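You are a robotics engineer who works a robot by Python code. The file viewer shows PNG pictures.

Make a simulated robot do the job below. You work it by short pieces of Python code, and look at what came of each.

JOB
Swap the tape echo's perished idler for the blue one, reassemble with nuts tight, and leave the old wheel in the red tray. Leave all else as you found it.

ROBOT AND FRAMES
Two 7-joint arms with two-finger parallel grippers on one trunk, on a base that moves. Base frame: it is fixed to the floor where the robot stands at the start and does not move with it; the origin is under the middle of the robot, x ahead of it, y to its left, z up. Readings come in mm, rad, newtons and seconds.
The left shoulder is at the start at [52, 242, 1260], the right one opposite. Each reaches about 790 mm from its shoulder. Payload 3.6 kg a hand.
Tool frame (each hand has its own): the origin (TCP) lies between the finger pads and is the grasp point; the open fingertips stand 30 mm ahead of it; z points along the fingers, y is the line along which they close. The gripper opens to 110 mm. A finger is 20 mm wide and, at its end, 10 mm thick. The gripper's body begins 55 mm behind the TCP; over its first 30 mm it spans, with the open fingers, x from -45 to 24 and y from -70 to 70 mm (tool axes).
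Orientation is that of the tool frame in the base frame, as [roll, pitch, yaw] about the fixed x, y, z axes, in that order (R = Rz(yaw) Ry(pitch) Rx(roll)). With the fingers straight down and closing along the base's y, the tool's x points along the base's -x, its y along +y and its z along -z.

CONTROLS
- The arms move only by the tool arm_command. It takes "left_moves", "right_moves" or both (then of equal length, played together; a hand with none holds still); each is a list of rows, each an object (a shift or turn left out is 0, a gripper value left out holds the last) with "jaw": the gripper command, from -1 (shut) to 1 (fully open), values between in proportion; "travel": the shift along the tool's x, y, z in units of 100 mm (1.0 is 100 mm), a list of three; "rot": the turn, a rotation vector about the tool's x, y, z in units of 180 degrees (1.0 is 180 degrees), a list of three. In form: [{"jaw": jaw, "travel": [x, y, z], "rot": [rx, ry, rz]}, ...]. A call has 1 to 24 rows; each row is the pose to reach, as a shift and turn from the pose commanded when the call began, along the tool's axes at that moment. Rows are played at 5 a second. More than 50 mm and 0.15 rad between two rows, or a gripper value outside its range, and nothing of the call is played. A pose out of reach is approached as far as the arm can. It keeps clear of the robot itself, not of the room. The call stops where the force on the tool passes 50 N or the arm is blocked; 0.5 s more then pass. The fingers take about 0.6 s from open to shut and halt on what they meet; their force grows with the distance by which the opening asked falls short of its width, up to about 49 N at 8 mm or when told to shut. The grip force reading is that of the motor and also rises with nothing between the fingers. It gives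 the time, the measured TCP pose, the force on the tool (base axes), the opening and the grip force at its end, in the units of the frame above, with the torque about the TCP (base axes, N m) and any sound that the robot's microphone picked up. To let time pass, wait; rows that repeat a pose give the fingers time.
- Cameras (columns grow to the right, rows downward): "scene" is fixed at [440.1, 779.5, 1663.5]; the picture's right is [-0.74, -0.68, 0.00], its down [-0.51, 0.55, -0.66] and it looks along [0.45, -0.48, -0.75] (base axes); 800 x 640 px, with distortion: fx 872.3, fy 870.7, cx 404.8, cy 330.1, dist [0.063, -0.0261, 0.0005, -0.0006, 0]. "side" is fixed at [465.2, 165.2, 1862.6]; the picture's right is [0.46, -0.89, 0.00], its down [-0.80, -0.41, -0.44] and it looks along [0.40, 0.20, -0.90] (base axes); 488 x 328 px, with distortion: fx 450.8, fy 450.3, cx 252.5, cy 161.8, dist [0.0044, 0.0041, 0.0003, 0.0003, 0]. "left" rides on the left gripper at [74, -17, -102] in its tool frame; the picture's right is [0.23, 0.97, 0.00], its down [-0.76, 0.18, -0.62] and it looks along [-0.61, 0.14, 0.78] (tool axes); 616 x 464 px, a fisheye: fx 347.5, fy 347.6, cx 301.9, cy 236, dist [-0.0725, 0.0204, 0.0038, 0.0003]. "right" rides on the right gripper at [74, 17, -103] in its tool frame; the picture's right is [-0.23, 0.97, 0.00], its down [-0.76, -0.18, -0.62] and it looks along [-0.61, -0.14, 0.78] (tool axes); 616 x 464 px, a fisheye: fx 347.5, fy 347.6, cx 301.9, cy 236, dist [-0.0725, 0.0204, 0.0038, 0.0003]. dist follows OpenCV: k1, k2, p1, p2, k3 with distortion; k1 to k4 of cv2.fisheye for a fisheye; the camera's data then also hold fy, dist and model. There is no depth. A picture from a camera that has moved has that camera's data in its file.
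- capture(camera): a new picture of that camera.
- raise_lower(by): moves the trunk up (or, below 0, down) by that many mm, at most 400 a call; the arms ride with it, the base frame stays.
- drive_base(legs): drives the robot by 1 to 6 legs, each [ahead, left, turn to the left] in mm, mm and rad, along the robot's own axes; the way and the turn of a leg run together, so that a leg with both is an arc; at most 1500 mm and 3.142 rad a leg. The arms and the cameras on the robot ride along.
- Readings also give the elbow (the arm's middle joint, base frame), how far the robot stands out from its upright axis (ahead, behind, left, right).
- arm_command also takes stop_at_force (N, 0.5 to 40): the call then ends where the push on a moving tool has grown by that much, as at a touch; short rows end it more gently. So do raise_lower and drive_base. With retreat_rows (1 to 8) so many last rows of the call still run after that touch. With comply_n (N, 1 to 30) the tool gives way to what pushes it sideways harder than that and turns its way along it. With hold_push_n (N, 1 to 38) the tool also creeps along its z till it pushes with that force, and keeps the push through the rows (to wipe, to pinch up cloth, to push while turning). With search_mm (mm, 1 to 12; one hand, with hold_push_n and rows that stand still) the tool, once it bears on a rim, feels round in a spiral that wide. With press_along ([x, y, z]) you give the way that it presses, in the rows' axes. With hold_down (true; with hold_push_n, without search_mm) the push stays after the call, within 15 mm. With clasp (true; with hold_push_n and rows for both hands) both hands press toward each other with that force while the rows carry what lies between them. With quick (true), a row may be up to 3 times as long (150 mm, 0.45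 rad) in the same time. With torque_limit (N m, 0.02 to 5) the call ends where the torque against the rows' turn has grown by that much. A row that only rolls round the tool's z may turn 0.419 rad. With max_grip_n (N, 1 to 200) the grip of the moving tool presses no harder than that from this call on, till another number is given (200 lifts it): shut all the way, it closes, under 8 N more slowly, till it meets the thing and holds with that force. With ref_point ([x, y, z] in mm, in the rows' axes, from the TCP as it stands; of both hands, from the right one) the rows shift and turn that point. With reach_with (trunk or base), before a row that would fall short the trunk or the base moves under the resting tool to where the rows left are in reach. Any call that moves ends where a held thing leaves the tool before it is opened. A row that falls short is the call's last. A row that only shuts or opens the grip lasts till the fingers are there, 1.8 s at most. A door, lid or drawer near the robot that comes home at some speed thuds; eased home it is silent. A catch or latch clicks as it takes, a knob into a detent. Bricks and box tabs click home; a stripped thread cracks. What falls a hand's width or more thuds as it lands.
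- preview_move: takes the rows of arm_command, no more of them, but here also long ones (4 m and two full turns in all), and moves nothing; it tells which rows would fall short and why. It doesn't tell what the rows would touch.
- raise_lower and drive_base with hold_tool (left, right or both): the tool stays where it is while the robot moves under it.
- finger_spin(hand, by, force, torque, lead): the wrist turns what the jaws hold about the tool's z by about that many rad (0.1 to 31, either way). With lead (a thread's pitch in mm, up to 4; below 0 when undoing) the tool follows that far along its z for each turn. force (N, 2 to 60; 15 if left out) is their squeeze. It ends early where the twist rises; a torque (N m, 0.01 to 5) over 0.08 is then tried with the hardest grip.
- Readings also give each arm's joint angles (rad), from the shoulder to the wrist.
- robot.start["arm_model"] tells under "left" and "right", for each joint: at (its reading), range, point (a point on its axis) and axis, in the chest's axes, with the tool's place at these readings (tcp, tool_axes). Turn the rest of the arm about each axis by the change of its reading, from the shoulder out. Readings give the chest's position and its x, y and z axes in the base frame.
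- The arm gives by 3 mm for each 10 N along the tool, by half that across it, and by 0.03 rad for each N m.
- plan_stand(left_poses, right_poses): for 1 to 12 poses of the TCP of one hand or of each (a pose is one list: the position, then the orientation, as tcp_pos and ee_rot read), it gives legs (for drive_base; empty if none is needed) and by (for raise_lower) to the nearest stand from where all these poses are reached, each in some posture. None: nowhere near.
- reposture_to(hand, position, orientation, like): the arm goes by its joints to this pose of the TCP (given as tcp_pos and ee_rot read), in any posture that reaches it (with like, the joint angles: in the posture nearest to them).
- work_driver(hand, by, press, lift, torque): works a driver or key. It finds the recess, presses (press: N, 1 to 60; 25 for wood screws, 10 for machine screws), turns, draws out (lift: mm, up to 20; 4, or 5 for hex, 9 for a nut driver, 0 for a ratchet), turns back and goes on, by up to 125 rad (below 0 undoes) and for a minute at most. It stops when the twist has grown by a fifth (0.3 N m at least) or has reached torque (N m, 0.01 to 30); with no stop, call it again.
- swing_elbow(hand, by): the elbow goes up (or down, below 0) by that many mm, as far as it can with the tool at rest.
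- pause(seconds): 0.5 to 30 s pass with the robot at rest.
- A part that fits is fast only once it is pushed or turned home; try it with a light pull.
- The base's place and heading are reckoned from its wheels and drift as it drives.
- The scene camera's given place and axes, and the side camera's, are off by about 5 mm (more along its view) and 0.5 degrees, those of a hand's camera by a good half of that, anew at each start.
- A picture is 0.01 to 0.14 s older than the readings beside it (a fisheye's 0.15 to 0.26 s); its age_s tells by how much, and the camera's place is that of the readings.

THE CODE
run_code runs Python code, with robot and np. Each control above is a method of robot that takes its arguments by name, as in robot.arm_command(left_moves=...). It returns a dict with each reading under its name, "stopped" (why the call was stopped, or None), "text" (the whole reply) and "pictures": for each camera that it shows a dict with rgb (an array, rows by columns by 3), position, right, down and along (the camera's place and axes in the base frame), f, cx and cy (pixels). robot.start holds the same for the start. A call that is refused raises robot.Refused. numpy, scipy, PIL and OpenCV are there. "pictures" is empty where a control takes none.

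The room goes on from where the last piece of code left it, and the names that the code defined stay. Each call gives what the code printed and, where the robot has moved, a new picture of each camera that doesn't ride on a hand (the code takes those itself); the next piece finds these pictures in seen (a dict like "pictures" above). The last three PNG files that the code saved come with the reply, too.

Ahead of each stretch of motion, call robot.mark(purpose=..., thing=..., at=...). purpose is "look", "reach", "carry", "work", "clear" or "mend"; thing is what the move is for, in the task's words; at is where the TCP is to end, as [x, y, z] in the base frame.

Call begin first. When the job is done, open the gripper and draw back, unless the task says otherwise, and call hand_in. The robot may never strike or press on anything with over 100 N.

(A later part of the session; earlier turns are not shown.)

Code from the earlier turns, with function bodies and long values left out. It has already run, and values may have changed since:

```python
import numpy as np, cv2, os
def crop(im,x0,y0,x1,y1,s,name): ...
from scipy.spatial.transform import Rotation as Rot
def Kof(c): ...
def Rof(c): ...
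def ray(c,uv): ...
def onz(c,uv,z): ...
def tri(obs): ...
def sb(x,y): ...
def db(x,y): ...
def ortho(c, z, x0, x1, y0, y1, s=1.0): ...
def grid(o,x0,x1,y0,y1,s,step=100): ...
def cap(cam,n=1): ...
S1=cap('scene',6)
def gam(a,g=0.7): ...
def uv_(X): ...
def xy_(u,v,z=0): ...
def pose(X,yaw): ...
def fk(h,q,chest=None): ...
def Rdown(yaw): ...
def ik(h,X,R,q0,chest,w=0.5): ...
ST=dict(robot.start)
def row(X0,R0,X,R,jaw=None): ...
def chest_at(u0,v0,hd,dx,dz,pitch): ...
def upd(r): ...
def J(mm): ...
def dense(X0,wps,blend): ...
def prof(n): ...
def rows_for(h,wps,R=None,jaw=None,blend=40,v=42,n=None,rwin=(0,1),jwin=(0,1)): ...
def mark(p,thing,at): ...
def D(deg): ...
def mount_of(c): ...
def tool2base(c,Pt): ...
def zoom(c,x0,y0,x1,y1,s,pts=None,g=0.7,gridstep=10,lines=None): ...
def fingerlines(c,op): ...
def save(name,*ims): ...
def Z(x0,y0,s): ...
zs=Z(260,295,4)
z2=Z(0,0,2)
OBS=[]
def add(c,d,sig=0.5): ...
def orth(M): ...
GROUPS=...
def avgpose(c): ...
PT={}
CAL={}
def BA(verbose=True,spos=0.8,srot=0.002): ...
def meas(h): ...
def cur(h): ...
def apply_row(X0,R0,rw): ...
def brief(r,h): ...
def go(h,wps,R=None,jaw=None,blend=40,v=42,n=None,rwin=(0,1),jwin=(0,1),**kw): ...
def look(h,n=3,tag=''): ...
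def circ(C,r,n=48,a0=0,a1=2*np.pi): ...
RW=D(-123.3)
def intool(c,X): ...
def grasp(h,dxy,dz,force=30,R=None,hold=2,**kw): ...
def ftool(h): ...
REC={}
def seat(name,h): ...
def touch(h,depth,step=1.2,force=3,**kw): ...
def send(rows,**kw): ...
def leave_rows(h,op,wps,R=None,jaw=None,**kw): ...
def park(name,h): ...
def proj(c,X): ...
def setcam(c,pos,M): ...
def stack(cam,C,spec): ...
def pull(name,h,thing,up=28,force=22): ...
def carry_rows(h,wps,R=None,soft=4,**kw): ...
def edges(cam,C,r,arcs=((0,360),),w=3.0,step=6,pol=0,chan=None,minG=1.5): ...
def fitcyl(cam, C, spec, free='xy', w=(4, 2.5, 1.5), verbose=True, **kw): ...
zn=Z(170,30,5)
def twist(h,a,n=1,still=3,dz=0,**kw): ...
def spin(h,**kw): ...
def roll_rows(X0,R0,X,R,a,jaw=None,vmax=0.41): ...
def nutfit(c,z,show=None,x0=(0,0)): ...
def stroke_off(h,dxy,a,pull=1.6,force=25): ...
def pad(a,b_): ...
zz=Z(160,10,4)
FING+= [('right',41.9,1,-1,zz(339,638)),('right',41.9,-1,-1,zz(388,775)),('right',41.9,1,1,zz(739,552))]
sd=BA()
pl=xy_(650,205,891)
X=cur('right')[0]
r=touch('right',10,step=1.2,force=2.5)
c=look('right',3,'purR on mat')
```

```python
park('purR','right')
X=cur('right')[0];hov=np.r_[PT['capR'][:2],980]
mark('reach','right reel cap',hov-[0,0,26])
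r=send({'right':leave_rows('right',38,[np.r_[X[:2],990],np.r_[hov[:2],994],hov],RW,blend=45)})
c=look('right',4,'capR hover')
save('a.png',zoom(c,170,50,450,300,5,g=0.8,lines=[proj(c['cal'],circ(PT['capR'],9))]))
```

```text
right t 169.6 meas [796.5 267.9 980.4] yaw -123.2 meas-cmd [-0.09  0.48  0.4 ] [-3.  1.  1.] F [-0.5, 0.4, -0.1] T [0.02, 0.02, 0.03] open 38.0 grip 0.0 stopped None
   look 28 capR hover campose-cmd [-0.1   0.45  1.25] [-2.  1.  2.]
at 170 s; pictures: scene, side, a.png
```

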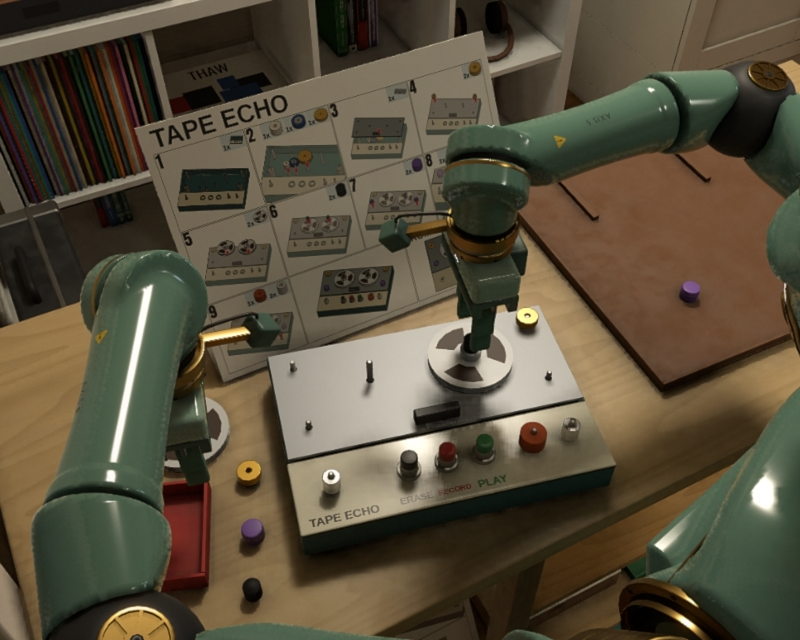

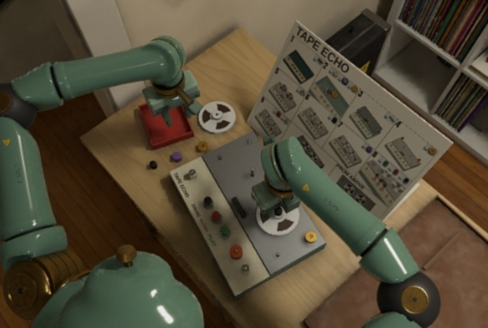

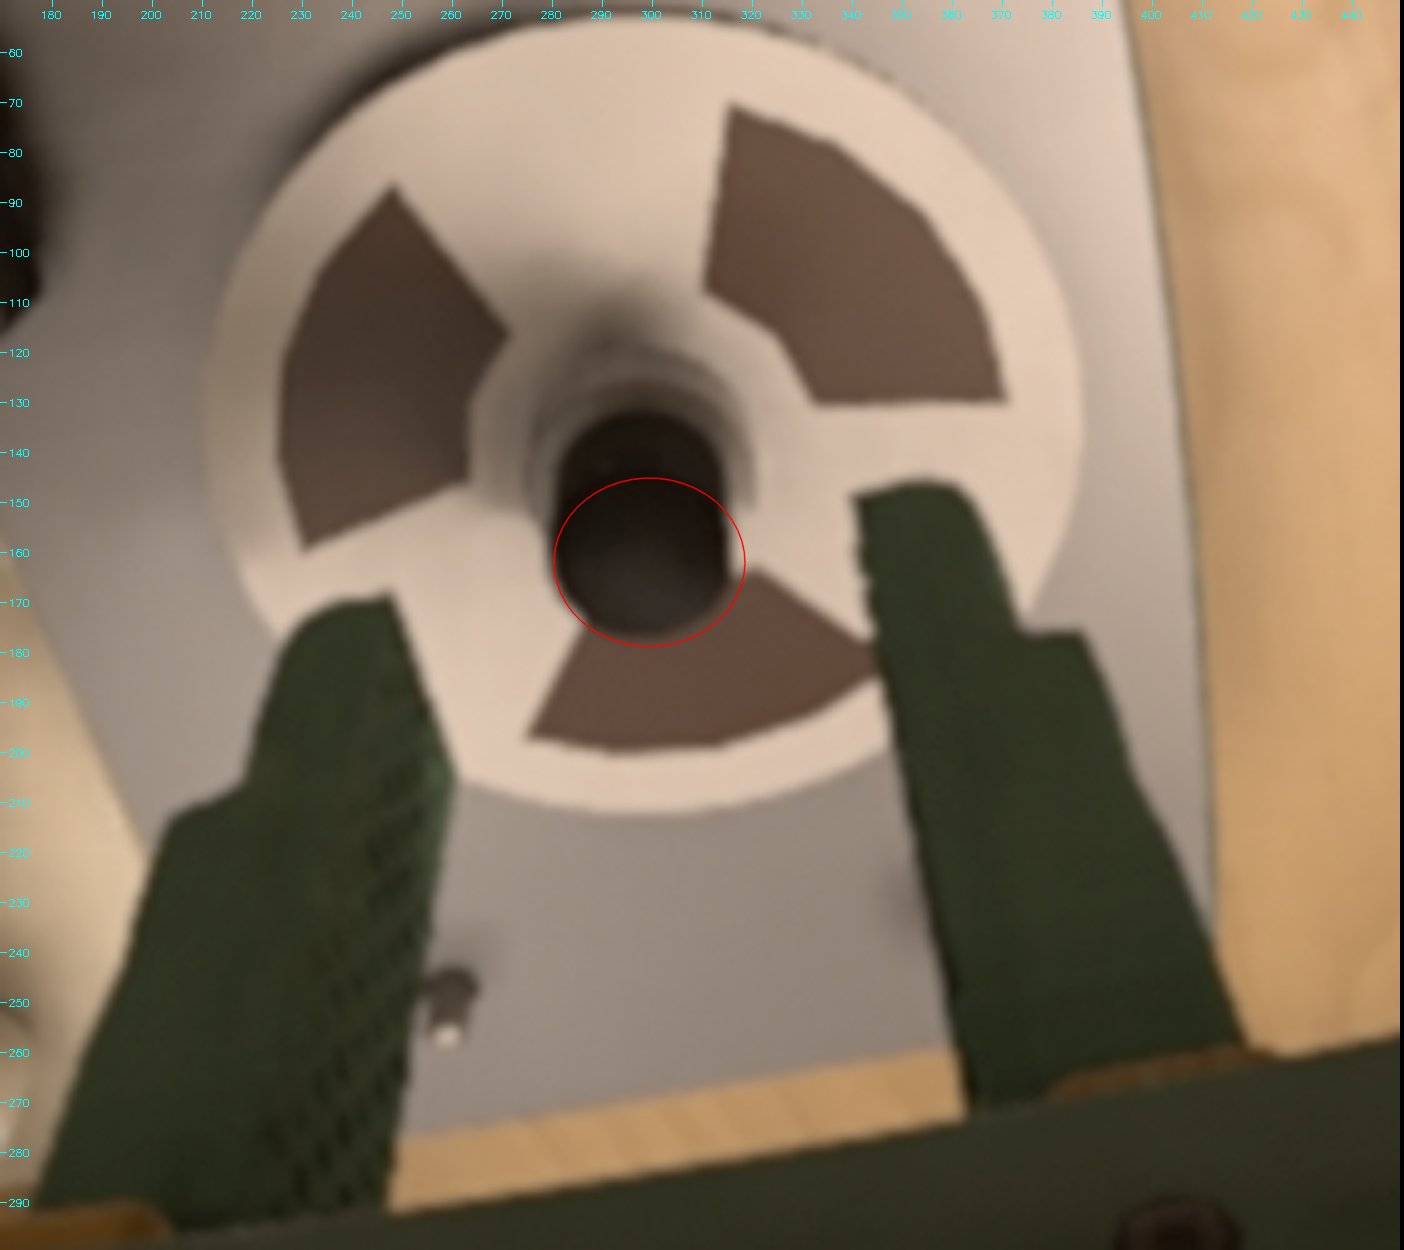

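```python
zc=Z(170,50,5)
add(c,{k:zc(*p) for k,p in dict(capR=(639,559),r1=(394,181),r2=(302,552),r3=(524,741),r6=(729,100),r4=(1011,404)).items()})
FING+= [('right',38,1,-1,zc(393,591)),('right',38,-1,-1,zc(459,775)),('right',38,1,1,zc(849,494))]
sd=BA(False)
o=intool(c,PT['capR']);print(c['tcpfit'][0],PT['capR'],o,Rot.from_matrix(c['tcpfit'][1]@RW.T).as_rotvec()*1000)
W=np.array([PT['r%d'%i] for i in range(1,7)]);ctrR=W.mean(0);print(ctrR,np.linalg.norm(W-ctrR,axis=1),intool(c,ctrR))
assert np.hypot(o[0],o[1])<3
r=grasp('right',o[:2],o[2]-17.8);print(ftool('right'))
c=look('right',4,'capR grip')
if abs(ST['right_opening']-17)<2 and np.linalg.norm(ST['right_ft_force'])<7:
    r,c2=pull('capR','right','right reel cap')
    save('a.png',zoom(c,210,70,400,260,4,g=0.7),zoom(c2,210,70,400,260,4,g=0.7))
```

```text
[796.18 266.93 980.76] [796.18 267.64 936.26] [ 0.73 -0.41 44.49] [-2.79  1.15  1.72]
[796.59 267.72 910.1 ] [39.87 39.94 40.08 39.9  40.08 40.03] [ 1.1  -0.13 70.65]
right t 171.5 meas [794.2 267.9 954.4] yaw -123.3 meas-cmd [-2.45 -0.35  1.09] [ 0.  2. -1.] F [2.4, 0.7, 2.4] T [0.03, -0.01, 0.0] open 17.0 grip 28.0 stopped None
(array([ 1.9 ,  1.62, -2.4 ]), array([ 0.01,  0.03, -0.  ]))
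   look 29 capR grip campose-cmd [-0.55 -2.02  0.22] [-3.  1. -3.]
right t 173.2 meas [796.6 269.5 981.1] yaw -123.3 meas-cmd [-0.41  1.14 -0.21] [-2.  3. -1.] F [0.2, -0.3, 0.0] T [0.03, 0.02, -0.06] open 17.0 grip 28.3 stopped None
   >> heard: pop
   look 30 capR lifted campose-cmd [-1.1   0.52 -0.56] [-3.  4. -2.]
at 173 s; pictures: scene, side, a.png
```

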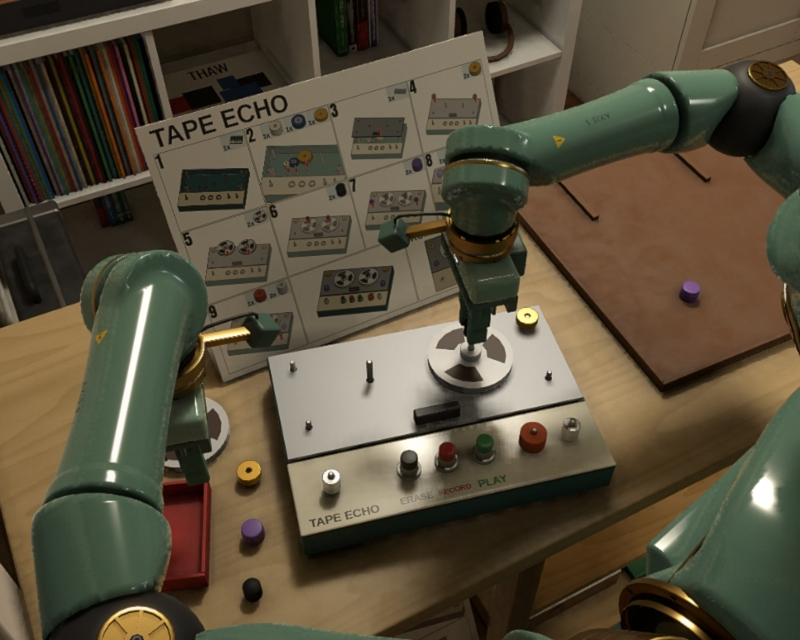

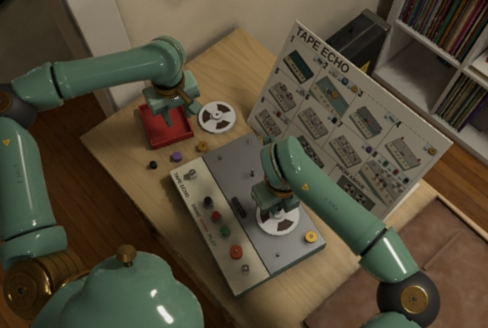

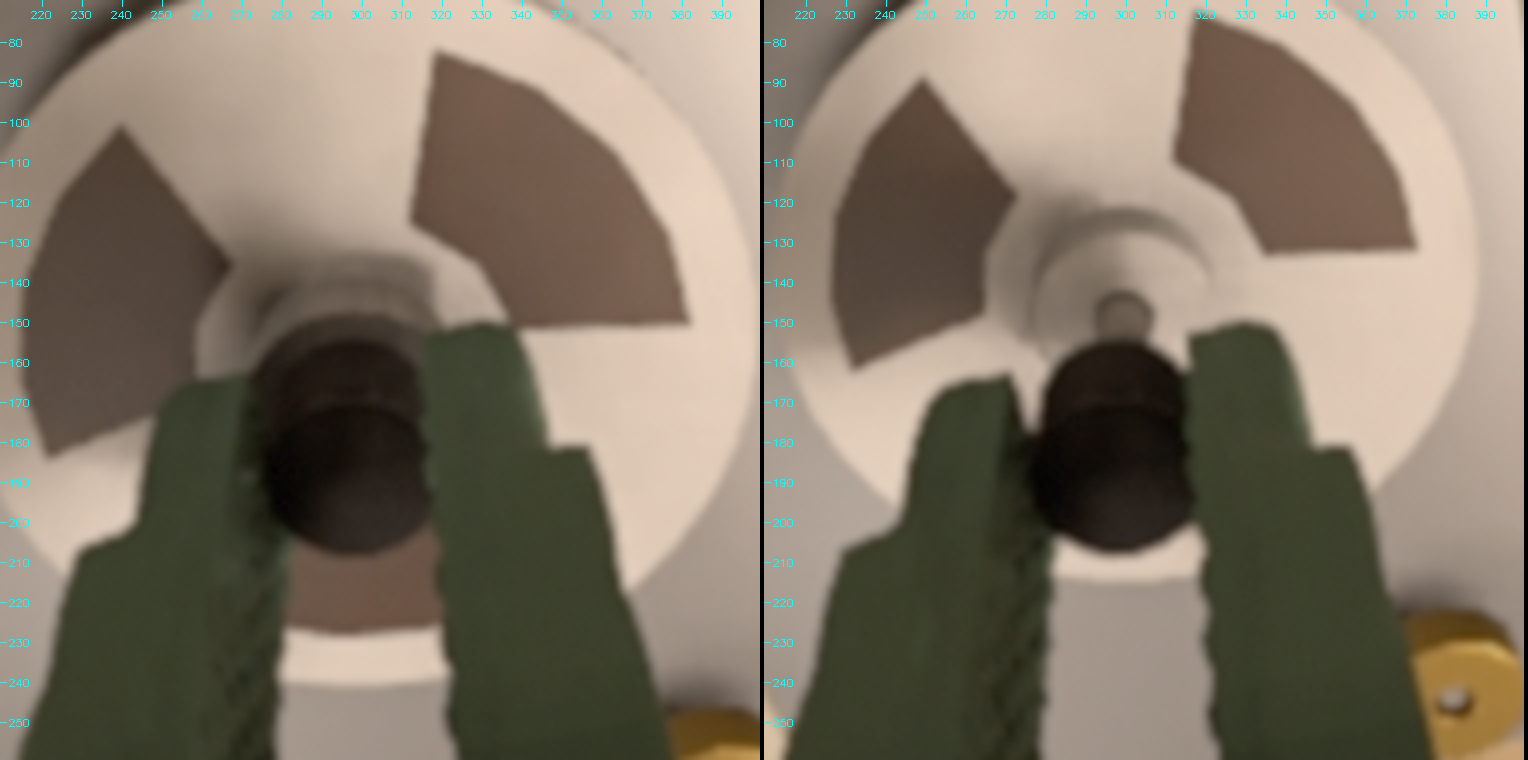

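```python
pl=xy_(650,250,885.6);X=cur('right')[0]
mark('carry','right reel cap',pl)
r=send({'right':carry_rows('right',[np.r_[pl[:2],X[2]],pl],blend=50)})
c=look('right',3,'capR on mat')
Fz=r['right_ft_force'][2]
if Fz<0.9:
    r=touch('right',3,step=0.8,force=2);c=look('right',3,'capR on mat')
park('capR','right')
Xs=REC['capR']['seat'][0];gp=np.r_[Xs[:2]+[0.4,0.6],944.0];X=cur('right')[0]
mark('reach','right reel',gp-[0,0,3])
r=send({'right':leave_rows('right',34,[np.r_[X[:2],990],np.r_[gp[:2],990],gp],RW,jaw=42,jwin=(0.2,1),blend=40)})
c=look('right',4,'reelR pre')
save('a.png',zoom(c,170,50,450,300,5,g=0.8))
```

```text
right t 175.9 meas [694.5  11.9 887.9] yaw -123.3 meas-cmd [-1.81 -0.71  2.3 ] [-3.  1. -1.] F [-0.2, -2.0, 7.6] T [-0.03, 0.04, 0.01] open 17.0 grip 27.8 stopped None
   look 31 capR on mat campose-cmd [-1.09 -0.3   0.52] [-3.  1.  0.]
right t 180.1 meas [797.9 269.  943.5] yaw -123.3 meas-cmd [ 0.49  0.04 -0.5 ] [ 0.  2. -1.] F [0.8, 0.5, 0.6] T [-0.02, 0.04, 0.01] open 41.9 grip 0.1 stopped None
   look 32 reelR pre campose-cmd [ 0.24 -1.88 -2.08] [-0.  2. -2.]
at 180 s; pictures: scene, side, a.png
```

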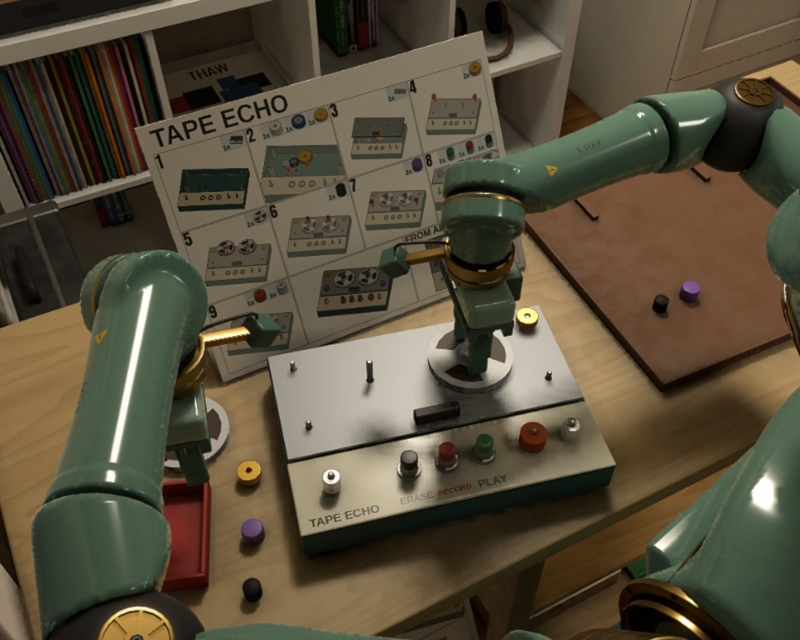

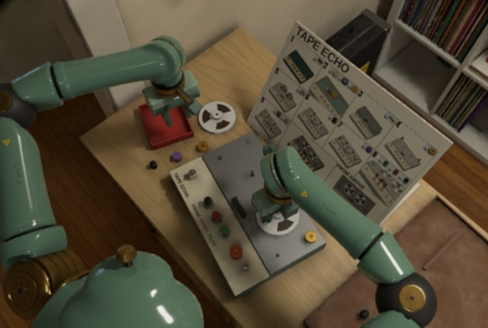

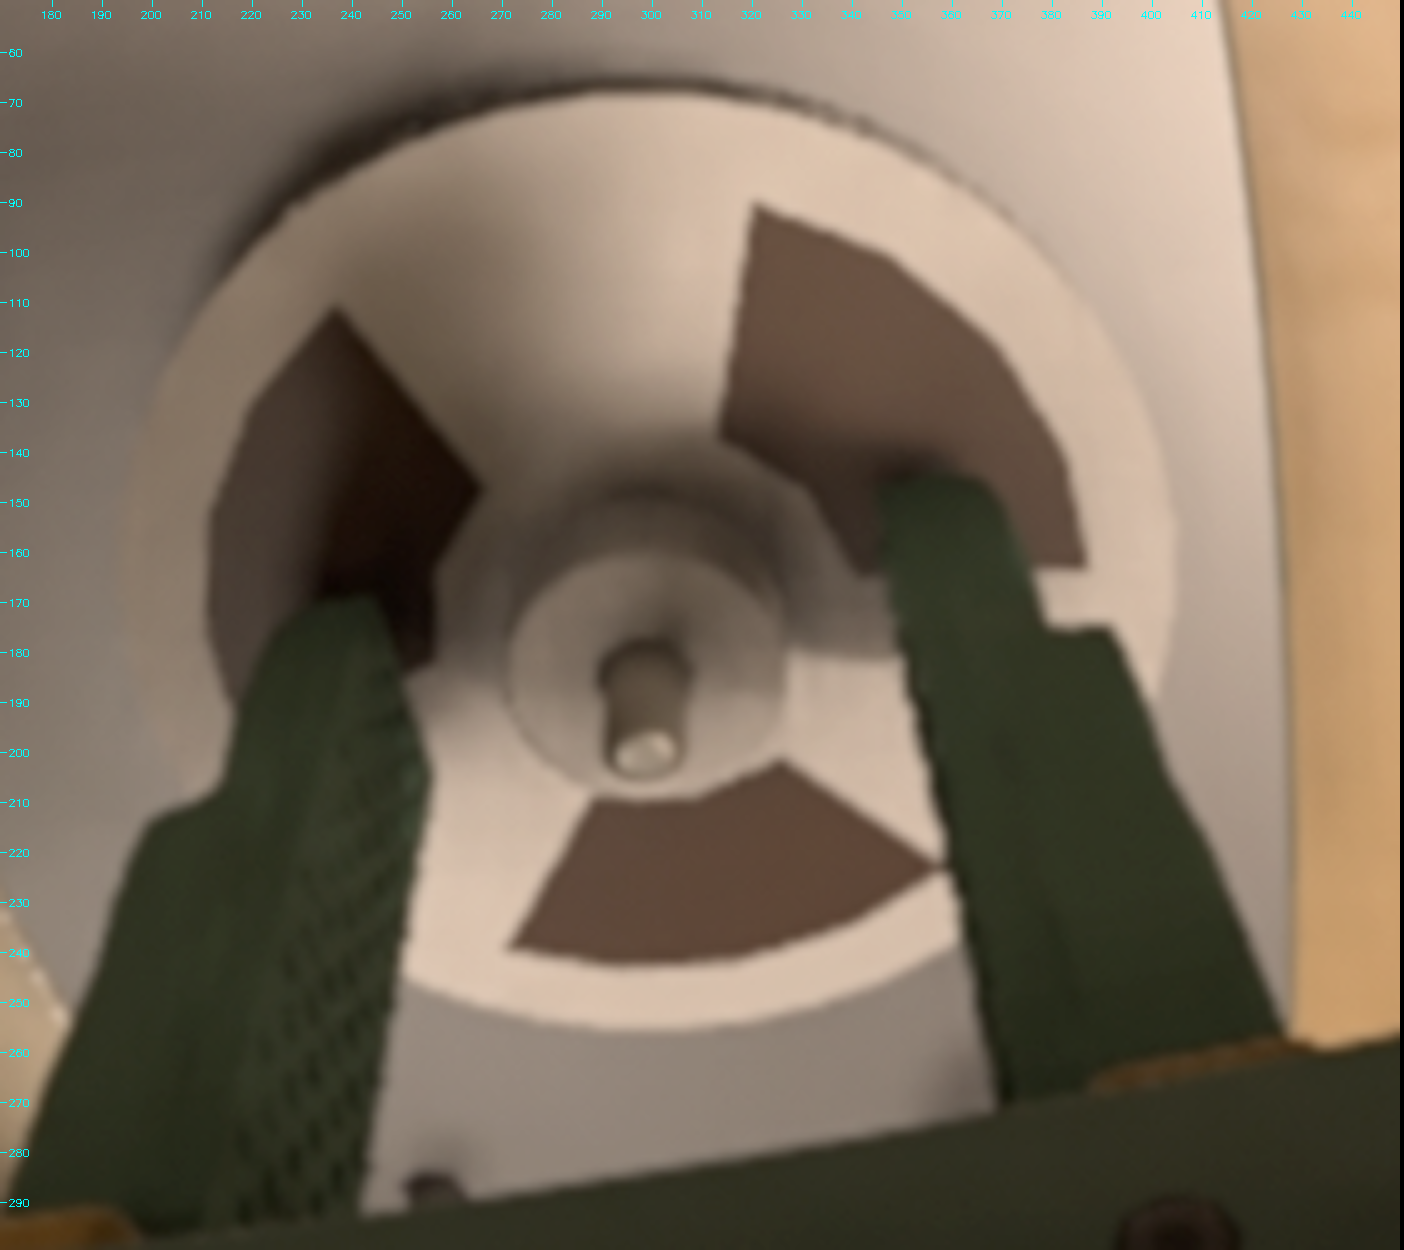

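```python
add(c,{k:zc(*p) for k,p in dict(r1=(337,305),r3=(504,950),r6=(753,201),r4=(1089,570),r5=(946,868)).items()})
sd=BA(False)
W=np.array([PT['r%d'%i] for i in range(1,7)]);ctrR=W.mean(0);o=intool(c,ctrR);print(c['tcpfit'][0],ctrR,o)
assert np.hypot(o[0],o[1])<3 and 31<o[2]<37
r=grasp('right',o[:2],max(o[2]-32,0.1));print(ftool('right'))
c=look('right',4,'reelR grip')
if abs(ST['right_opening']-23)<2 and np.linalg.norm(ST['right_ft_force'])<7:
    r,c2=pull('reelR','right','right reel',up=42,force=15)
    save('a.png',zoom(c,170,50,450,300,3,g=0.8),zoom(c2,170,50,450,300,3,g=0.8))
```

```text
[797.13 267.96 943.28] [796.73 267.62 909.81] [-0.46 -0.1  33.47]
right t 181.9 meas [795.5 268.4 941.8] yaw -123.3 meas-cmd [-1.57 -0.22 -0.73] [ 1.  4. -1.] F [0.6, -0.5, 2.5] T [-0.04, 0.05, 0.06] open 22.9 grip 28.7 stopped None
(array([-0.09,  0.78, -2.5 ]), array([ 0.02, -0.06, -0.06]))
   look 33 reelR grip campose-cmd [-0.81  0.5  -1.79] [ 1.  4. -0.]
right t 184.2 meas [796.9 268.7 984.3] yaw -123.3 meas-cmd [-0.26  0.15 -0.23] [-0.  3.  0.] F [0.7, -0.9, -0.7] T [0.01, 0.0, -0.01] open 22.9 grip 28.5 stopped None
   look 34 reelR lifted campose-cmd [-0.05  0.12 -1.63] [-0.  5. -0.]
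at 184 s; pictures: scene, side, a.png
```

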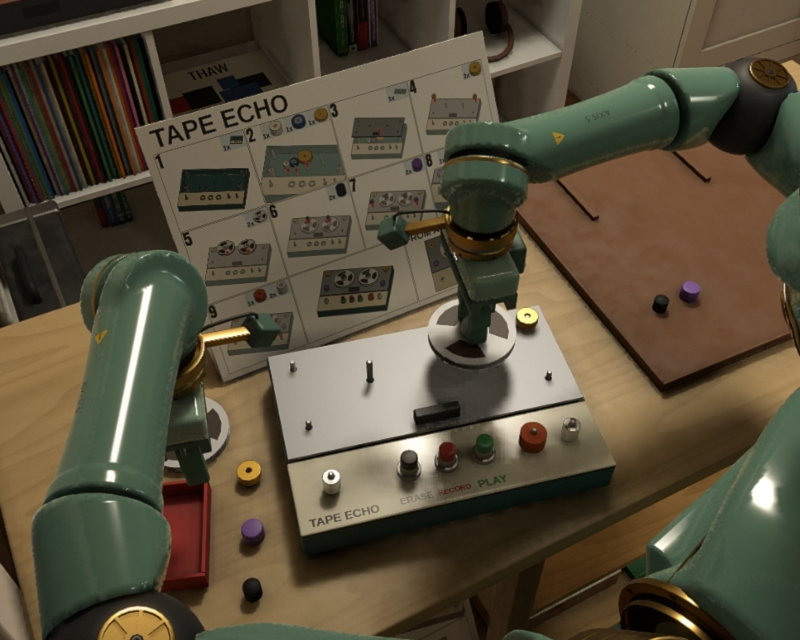

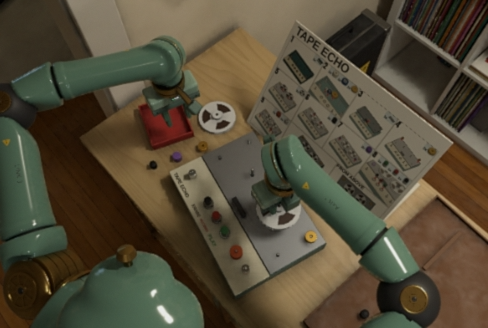

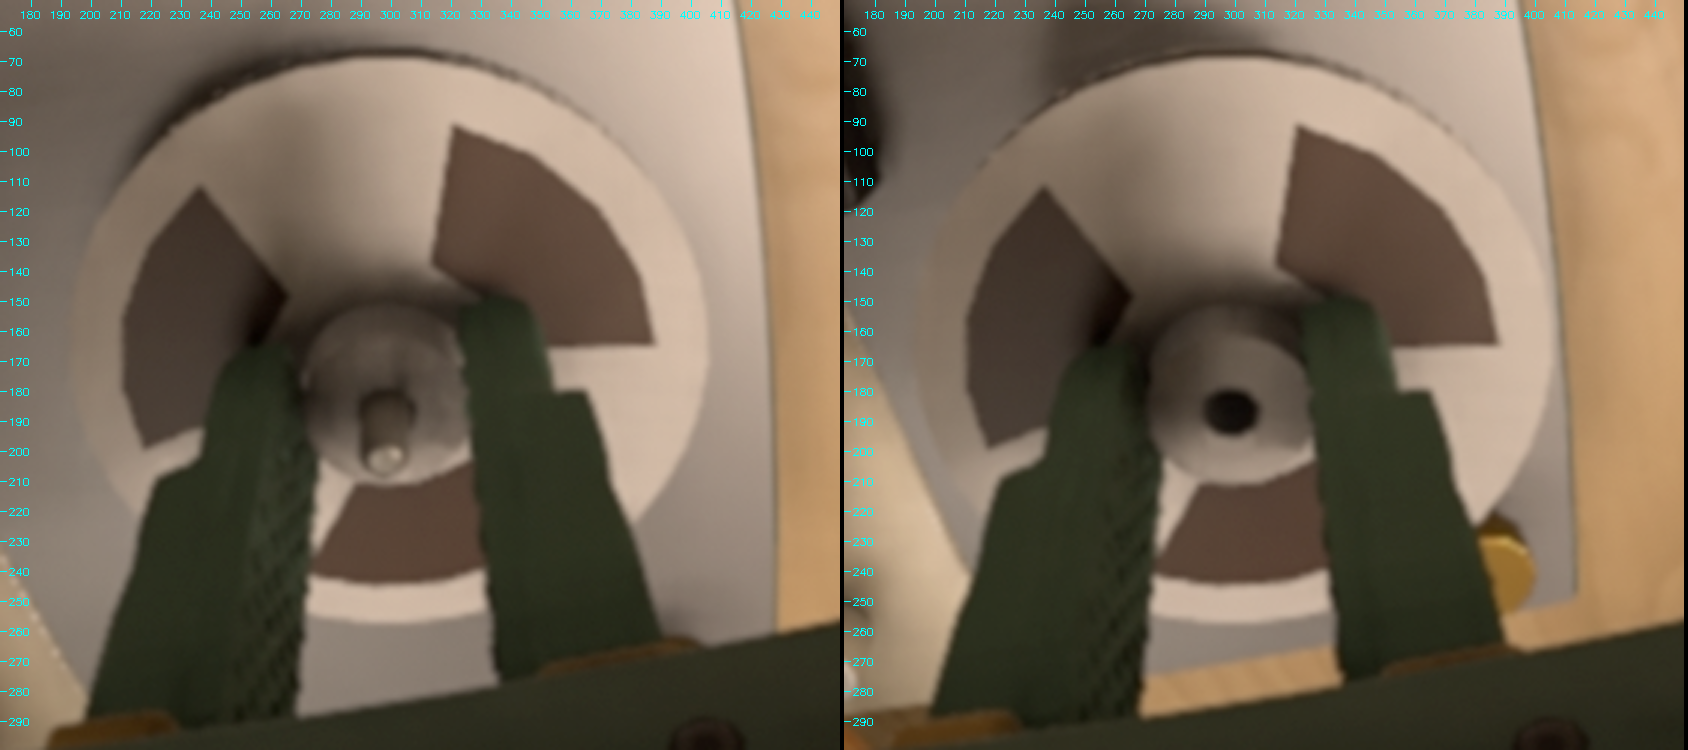

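```python
pl=xy_(742,262,896.8);X=cur('right')[0]
mark('carry','right reel',pl)
r=send({'right':carry_rows('right',[np.r_[pl[:2],X[2]],pl],blend=40)})
c=look('right',3,'reelR on mat')
if r['right_ft_force'][2]<0.9:
    r=touch('right',3,step=0.8,force=2);c=look('right',3,'reelR on mat')
park('reelR','right')
X=cur('right')[0];hov=np.r_[PT['nutR'][:2],957]
print(ST['right_joint angles'])
for yaw in [-123.3,-183.3,-213.3,-243.3,-63.3,-33.3,-3.3]:
    chn=(np.array(ST['chest position']),np.array(ST['chest axes']))
    q0=np.array(ST['right_joint angles']);q0[6]=-0.4-np.radians(yaw+123.3)
    print(yaw,ik('right',hov,D(yaw),q0,chn))
```

```text
right t 186.9 meas [786.7  -8.2 897.8] yaw -123.3 meas-cmd [-0.16 -0.62  1.  ] [ 0.  4. -1.] F [-0.7, -0.2, 0.0] T [0.02, -0.05, 0.03] open 22.9 grip 28.6 stopped None
   look 35 reelR on mat campose-cmd [ 0.17 -0.71  0.33] [-0.  6. -1.]
right t 187.9 meas [786.6  -8.4 898. ] yaw -123.3 meas-cmd [-0.26 -0.82  1.2 ] [ 0.  4. -1.] F [0.4, -0.1, -0.9] T [-0.01, -0.02, -0.03] open 22.9 grip 28.2 stopped stopped in row 3 (right hand): the force on the tool changed by as much as was asked; the commanded pose now lies on the row's line, as far along as the tool got
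   >> stopped in row 3 (right hand): the force on the tool changed by as much as was asked; the commanded pose now lies on the row's line, as far along as the tool got
   look 36 reelR on mat campose-cmd [ 0.04 -0.9   0.44] [-0.  6. -1.]
[1.963, 0.906, -1.756, 1.824, -2.058, 1.787, -0.771]
-123.3 (array([ 2.04,  0.43, -1.65,  1.78, -1.97,  1.87, -0.39]), np.float64(0.0006412642639894461))
-183.3 (array([ 2.04,  0.43, -1.65,  1.78, -1.97,  1.87,  0.66]), np.float64(0.0006412090138929426))
-213.3 (array([ 2.04,  0.43, -1.65,  1.78, -1.97,  1.87,  1.19]), np.float64(0.0006411599602278907))
-243.3 (array([ 2.04,  0.43, -1.65,  1.78, -1.97,  1.87,  1.71]), np.float64(0.000641113219792376))
-63.3 (array([ 2.04,  0.43, -1.65,  1.78, -1.97,  1.87, -1.43]), np.float64(0.0006412237807319567))
-33.3 (array([ 2.04,  0.43, -1.65,  1.78, -1.97,  1.87, -1.96]), np.float64(0.0006411771297135486))
-3.3 (array([ 2.04,  0.43, -1.65,  1.78, -1.97,  1.87, -2.48]), np.float64(0.0006411316853775809))
at 188 s; pictures: scene, side
```

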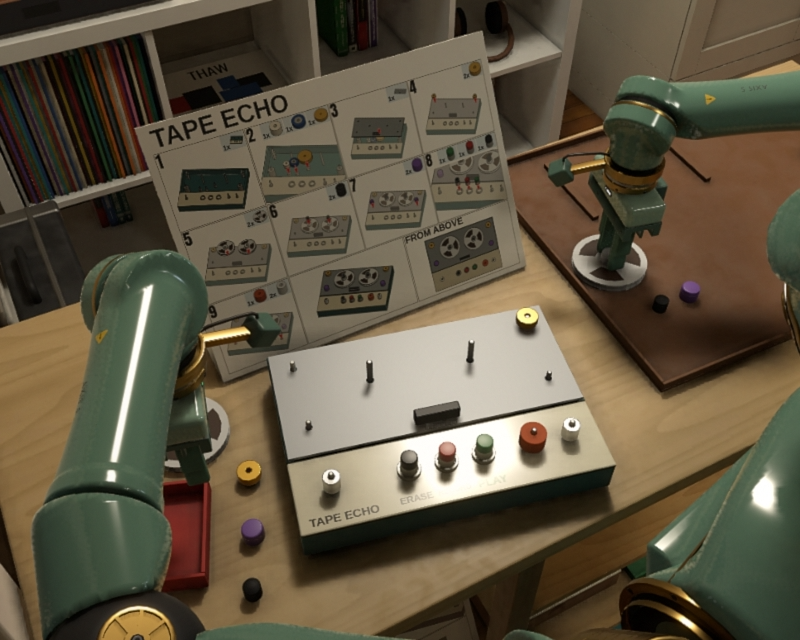

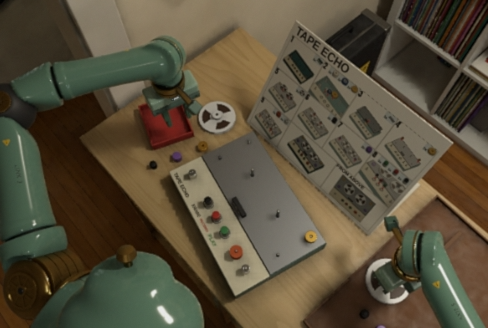

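```python
mark('reach','right nut',hov-[0,0,24])
r=send({'right':leave_rows('right',42,[np.r_[X[:2],972],np.r_[hov[:2],972],hov],D(-213.3),jaw=44,blend=40,rwin=(0.08,1))})
print(r['right_joint angles'])
c=look('right',4,'nutR hover')
save('a.png',zoom(c,170,30,450,300,5,g=0.9,lines=stack(c['cal'],PT['nutR'][:2],[(PT['nutR'][2],12.5)])))
crop(gam(c['rgb'],.9),0,0,616,464,2,'b.png')
```

```text
right t 191.8 meas [782.1 180.7 957. ] yaw 146.7 meas-cmd [-0.69 -0.49  0.  ] [-4.  3.  0.] F [0.5, -0.3, 0.6] T [0.02, 0.05, 0.02] open 44.0 grip 0.0 stopped None
[1.892, 0.436, -1.468, 1.784, -2.185, 2.084, 1.096]
   look 37 nutR hover campose-cmd [-1.09 -1.25  0.44] [-2.  1. -1.]
at 192 s; pictures: scene, side, a.png, b.png
```

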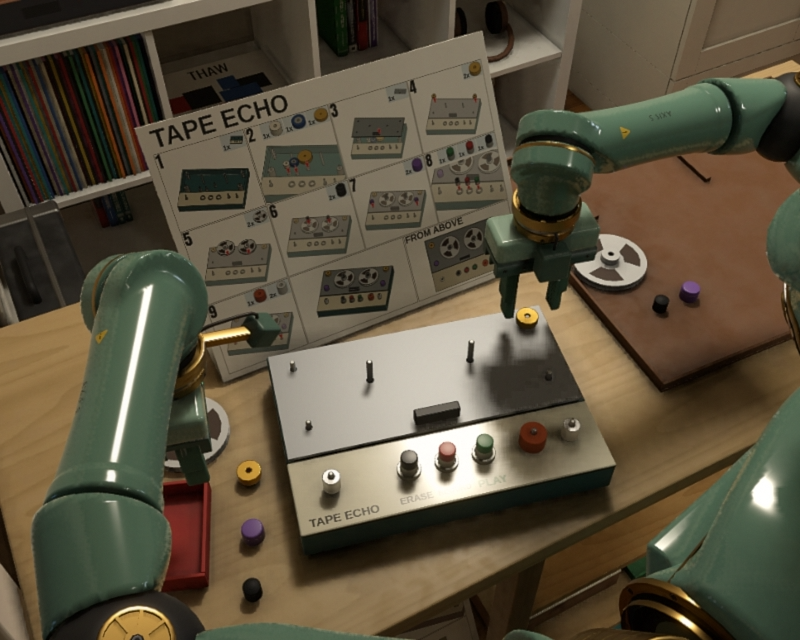

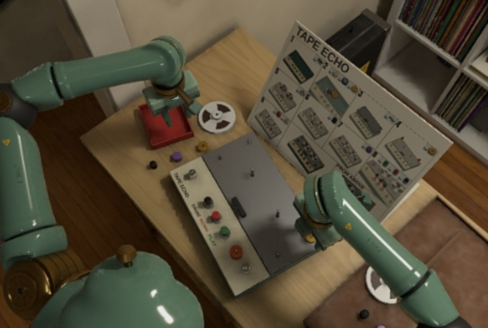

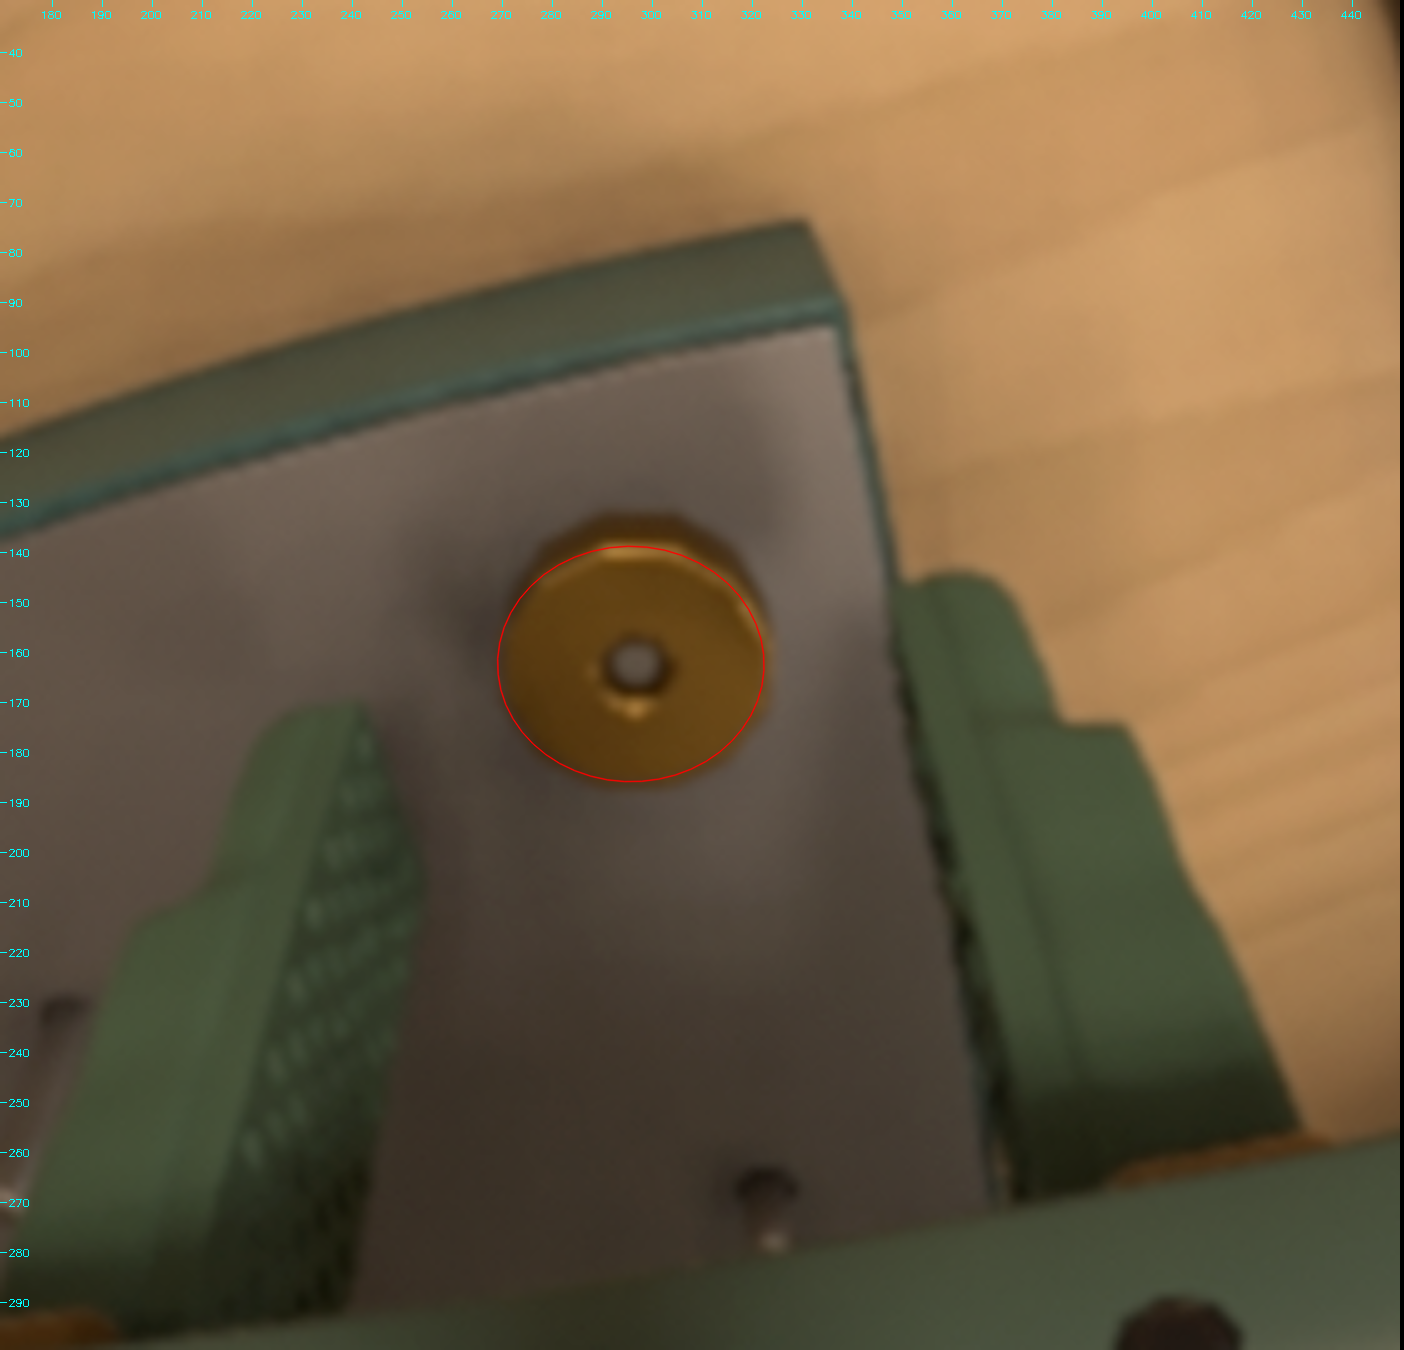

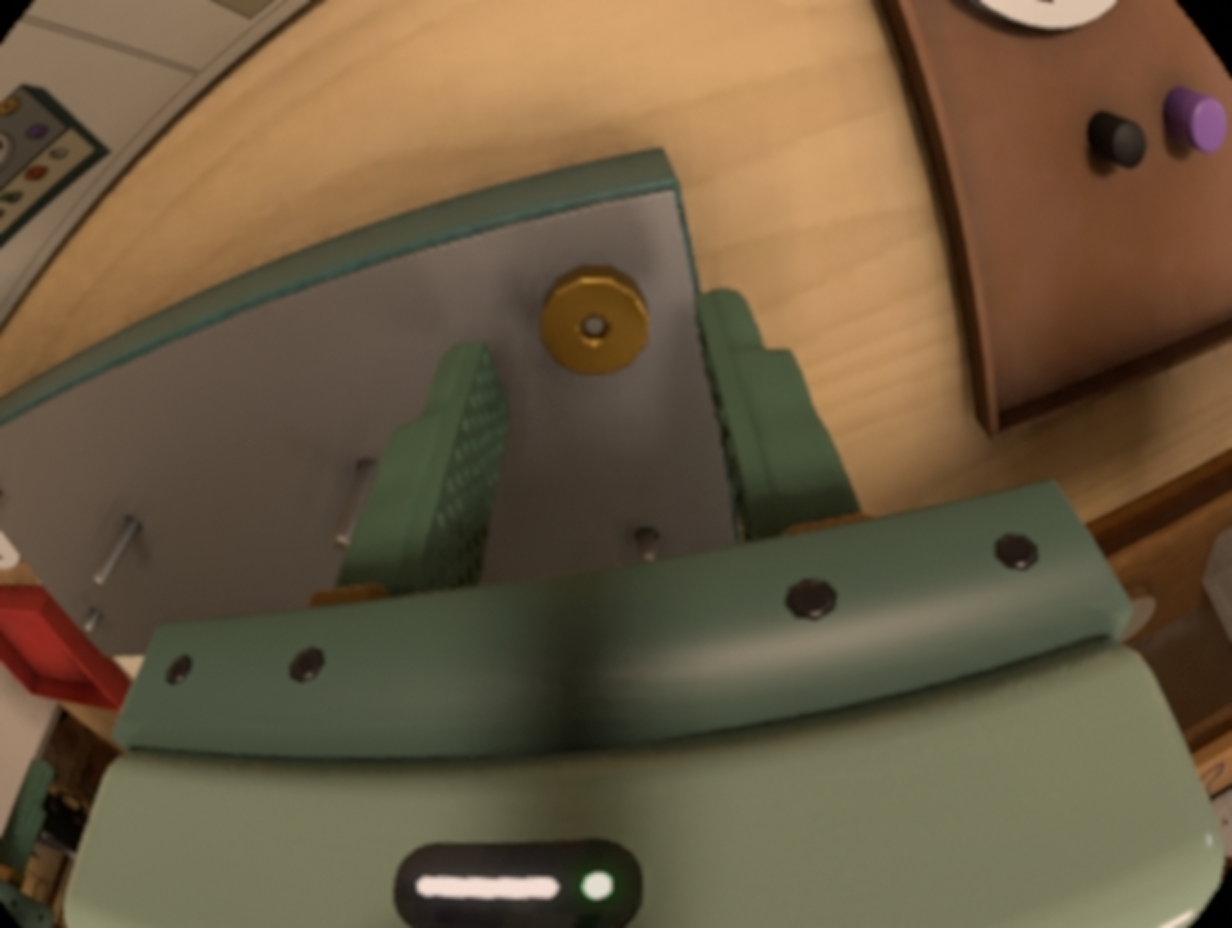

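```python
add(c,{k:zn(*p) for k,p in dict(nutR=(637,667),dBR=(836,327)).items()},0.4)
sd=BA(False);o=intool(c,PT['nutR']);print(c['tcpfit'][0],PT['nutR'],o,CAL['right'][0])
assert np.hypot(o[0],o[1])<3
r=grasp('right',o[:2],o[2]-20,force=30,hold=2);print(ftool('right'))
c=look('right',4,'nutR grip');seat('nutR','right')
if np.linalg.norm(ST['right_ft_force'])<8:
    X0,R0=cur('right');Xs=REC['nutR']['seat'][0]
    mark('work','right nut',Xs+[0,0,4])
    R1_=R0@Rot.from_rotvec([0,0,-0.15]).as_matrix()
    rows=[row(X0,R0,Xs,R0@Rot.from_rotvec([0,0,-a]).as_matrix()) for a in (0.01,0.025,0.06,0.15)]+roll_rows(X0,R0,Xs,R1_,-(np.radians(210)-0.15))
    r=send({'right':rows},torque_limit=0.1);print(r['right_joint angles'])
c2=look('right',4,'nutR stroke1')
save('a.png',zoom(c,240,120,360,240,6,g=0.8),zoom(c2,240,120,360,240,6,g=0.8))
```

```text
[782.38 180.52 957.14] [782.68 181.04 913.02] [-0.05 -0.75 44.12] [  70.9    17.99 -101.91]
right t 194.1 meas [781.3 180.7 932.5] yaw 146.8 meas-cmd [-1.86 -1.14 -0.38] [-1.  3.  1.] F [-2.6, -0.3, 0.1] T [-0.02, -0.02, 0.01] open 25.2 grip 28.0 stopped None
(array([-2.01,  1.68, -0.1 ]), array([-0.01,  0.03, -0.01]))
   look 38 nutR grip campose-cmd [-0.89  0.94  0.1 ] [-1.  4.  1.]
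right t 198.4 meas [782.6 180.9 932.9] yaw -3.2 meas-cmd [-0.17 -0.9   0.02] [-1.  0.  1.] F [0.6, -3.5, 0.7] T [0.07, 0.01, -0.03] open 25.2 grip 27.8 stopped None
[2.135, 0.412, -1.838, 1.791, -1.813, 1.655, -2.402]
   look 39 nutR stroke1 campose-cmd [ 0.96 -0.49  0.47] [-4.  2.  0.]
at 198 s; pictures: scene, side, a.png
```

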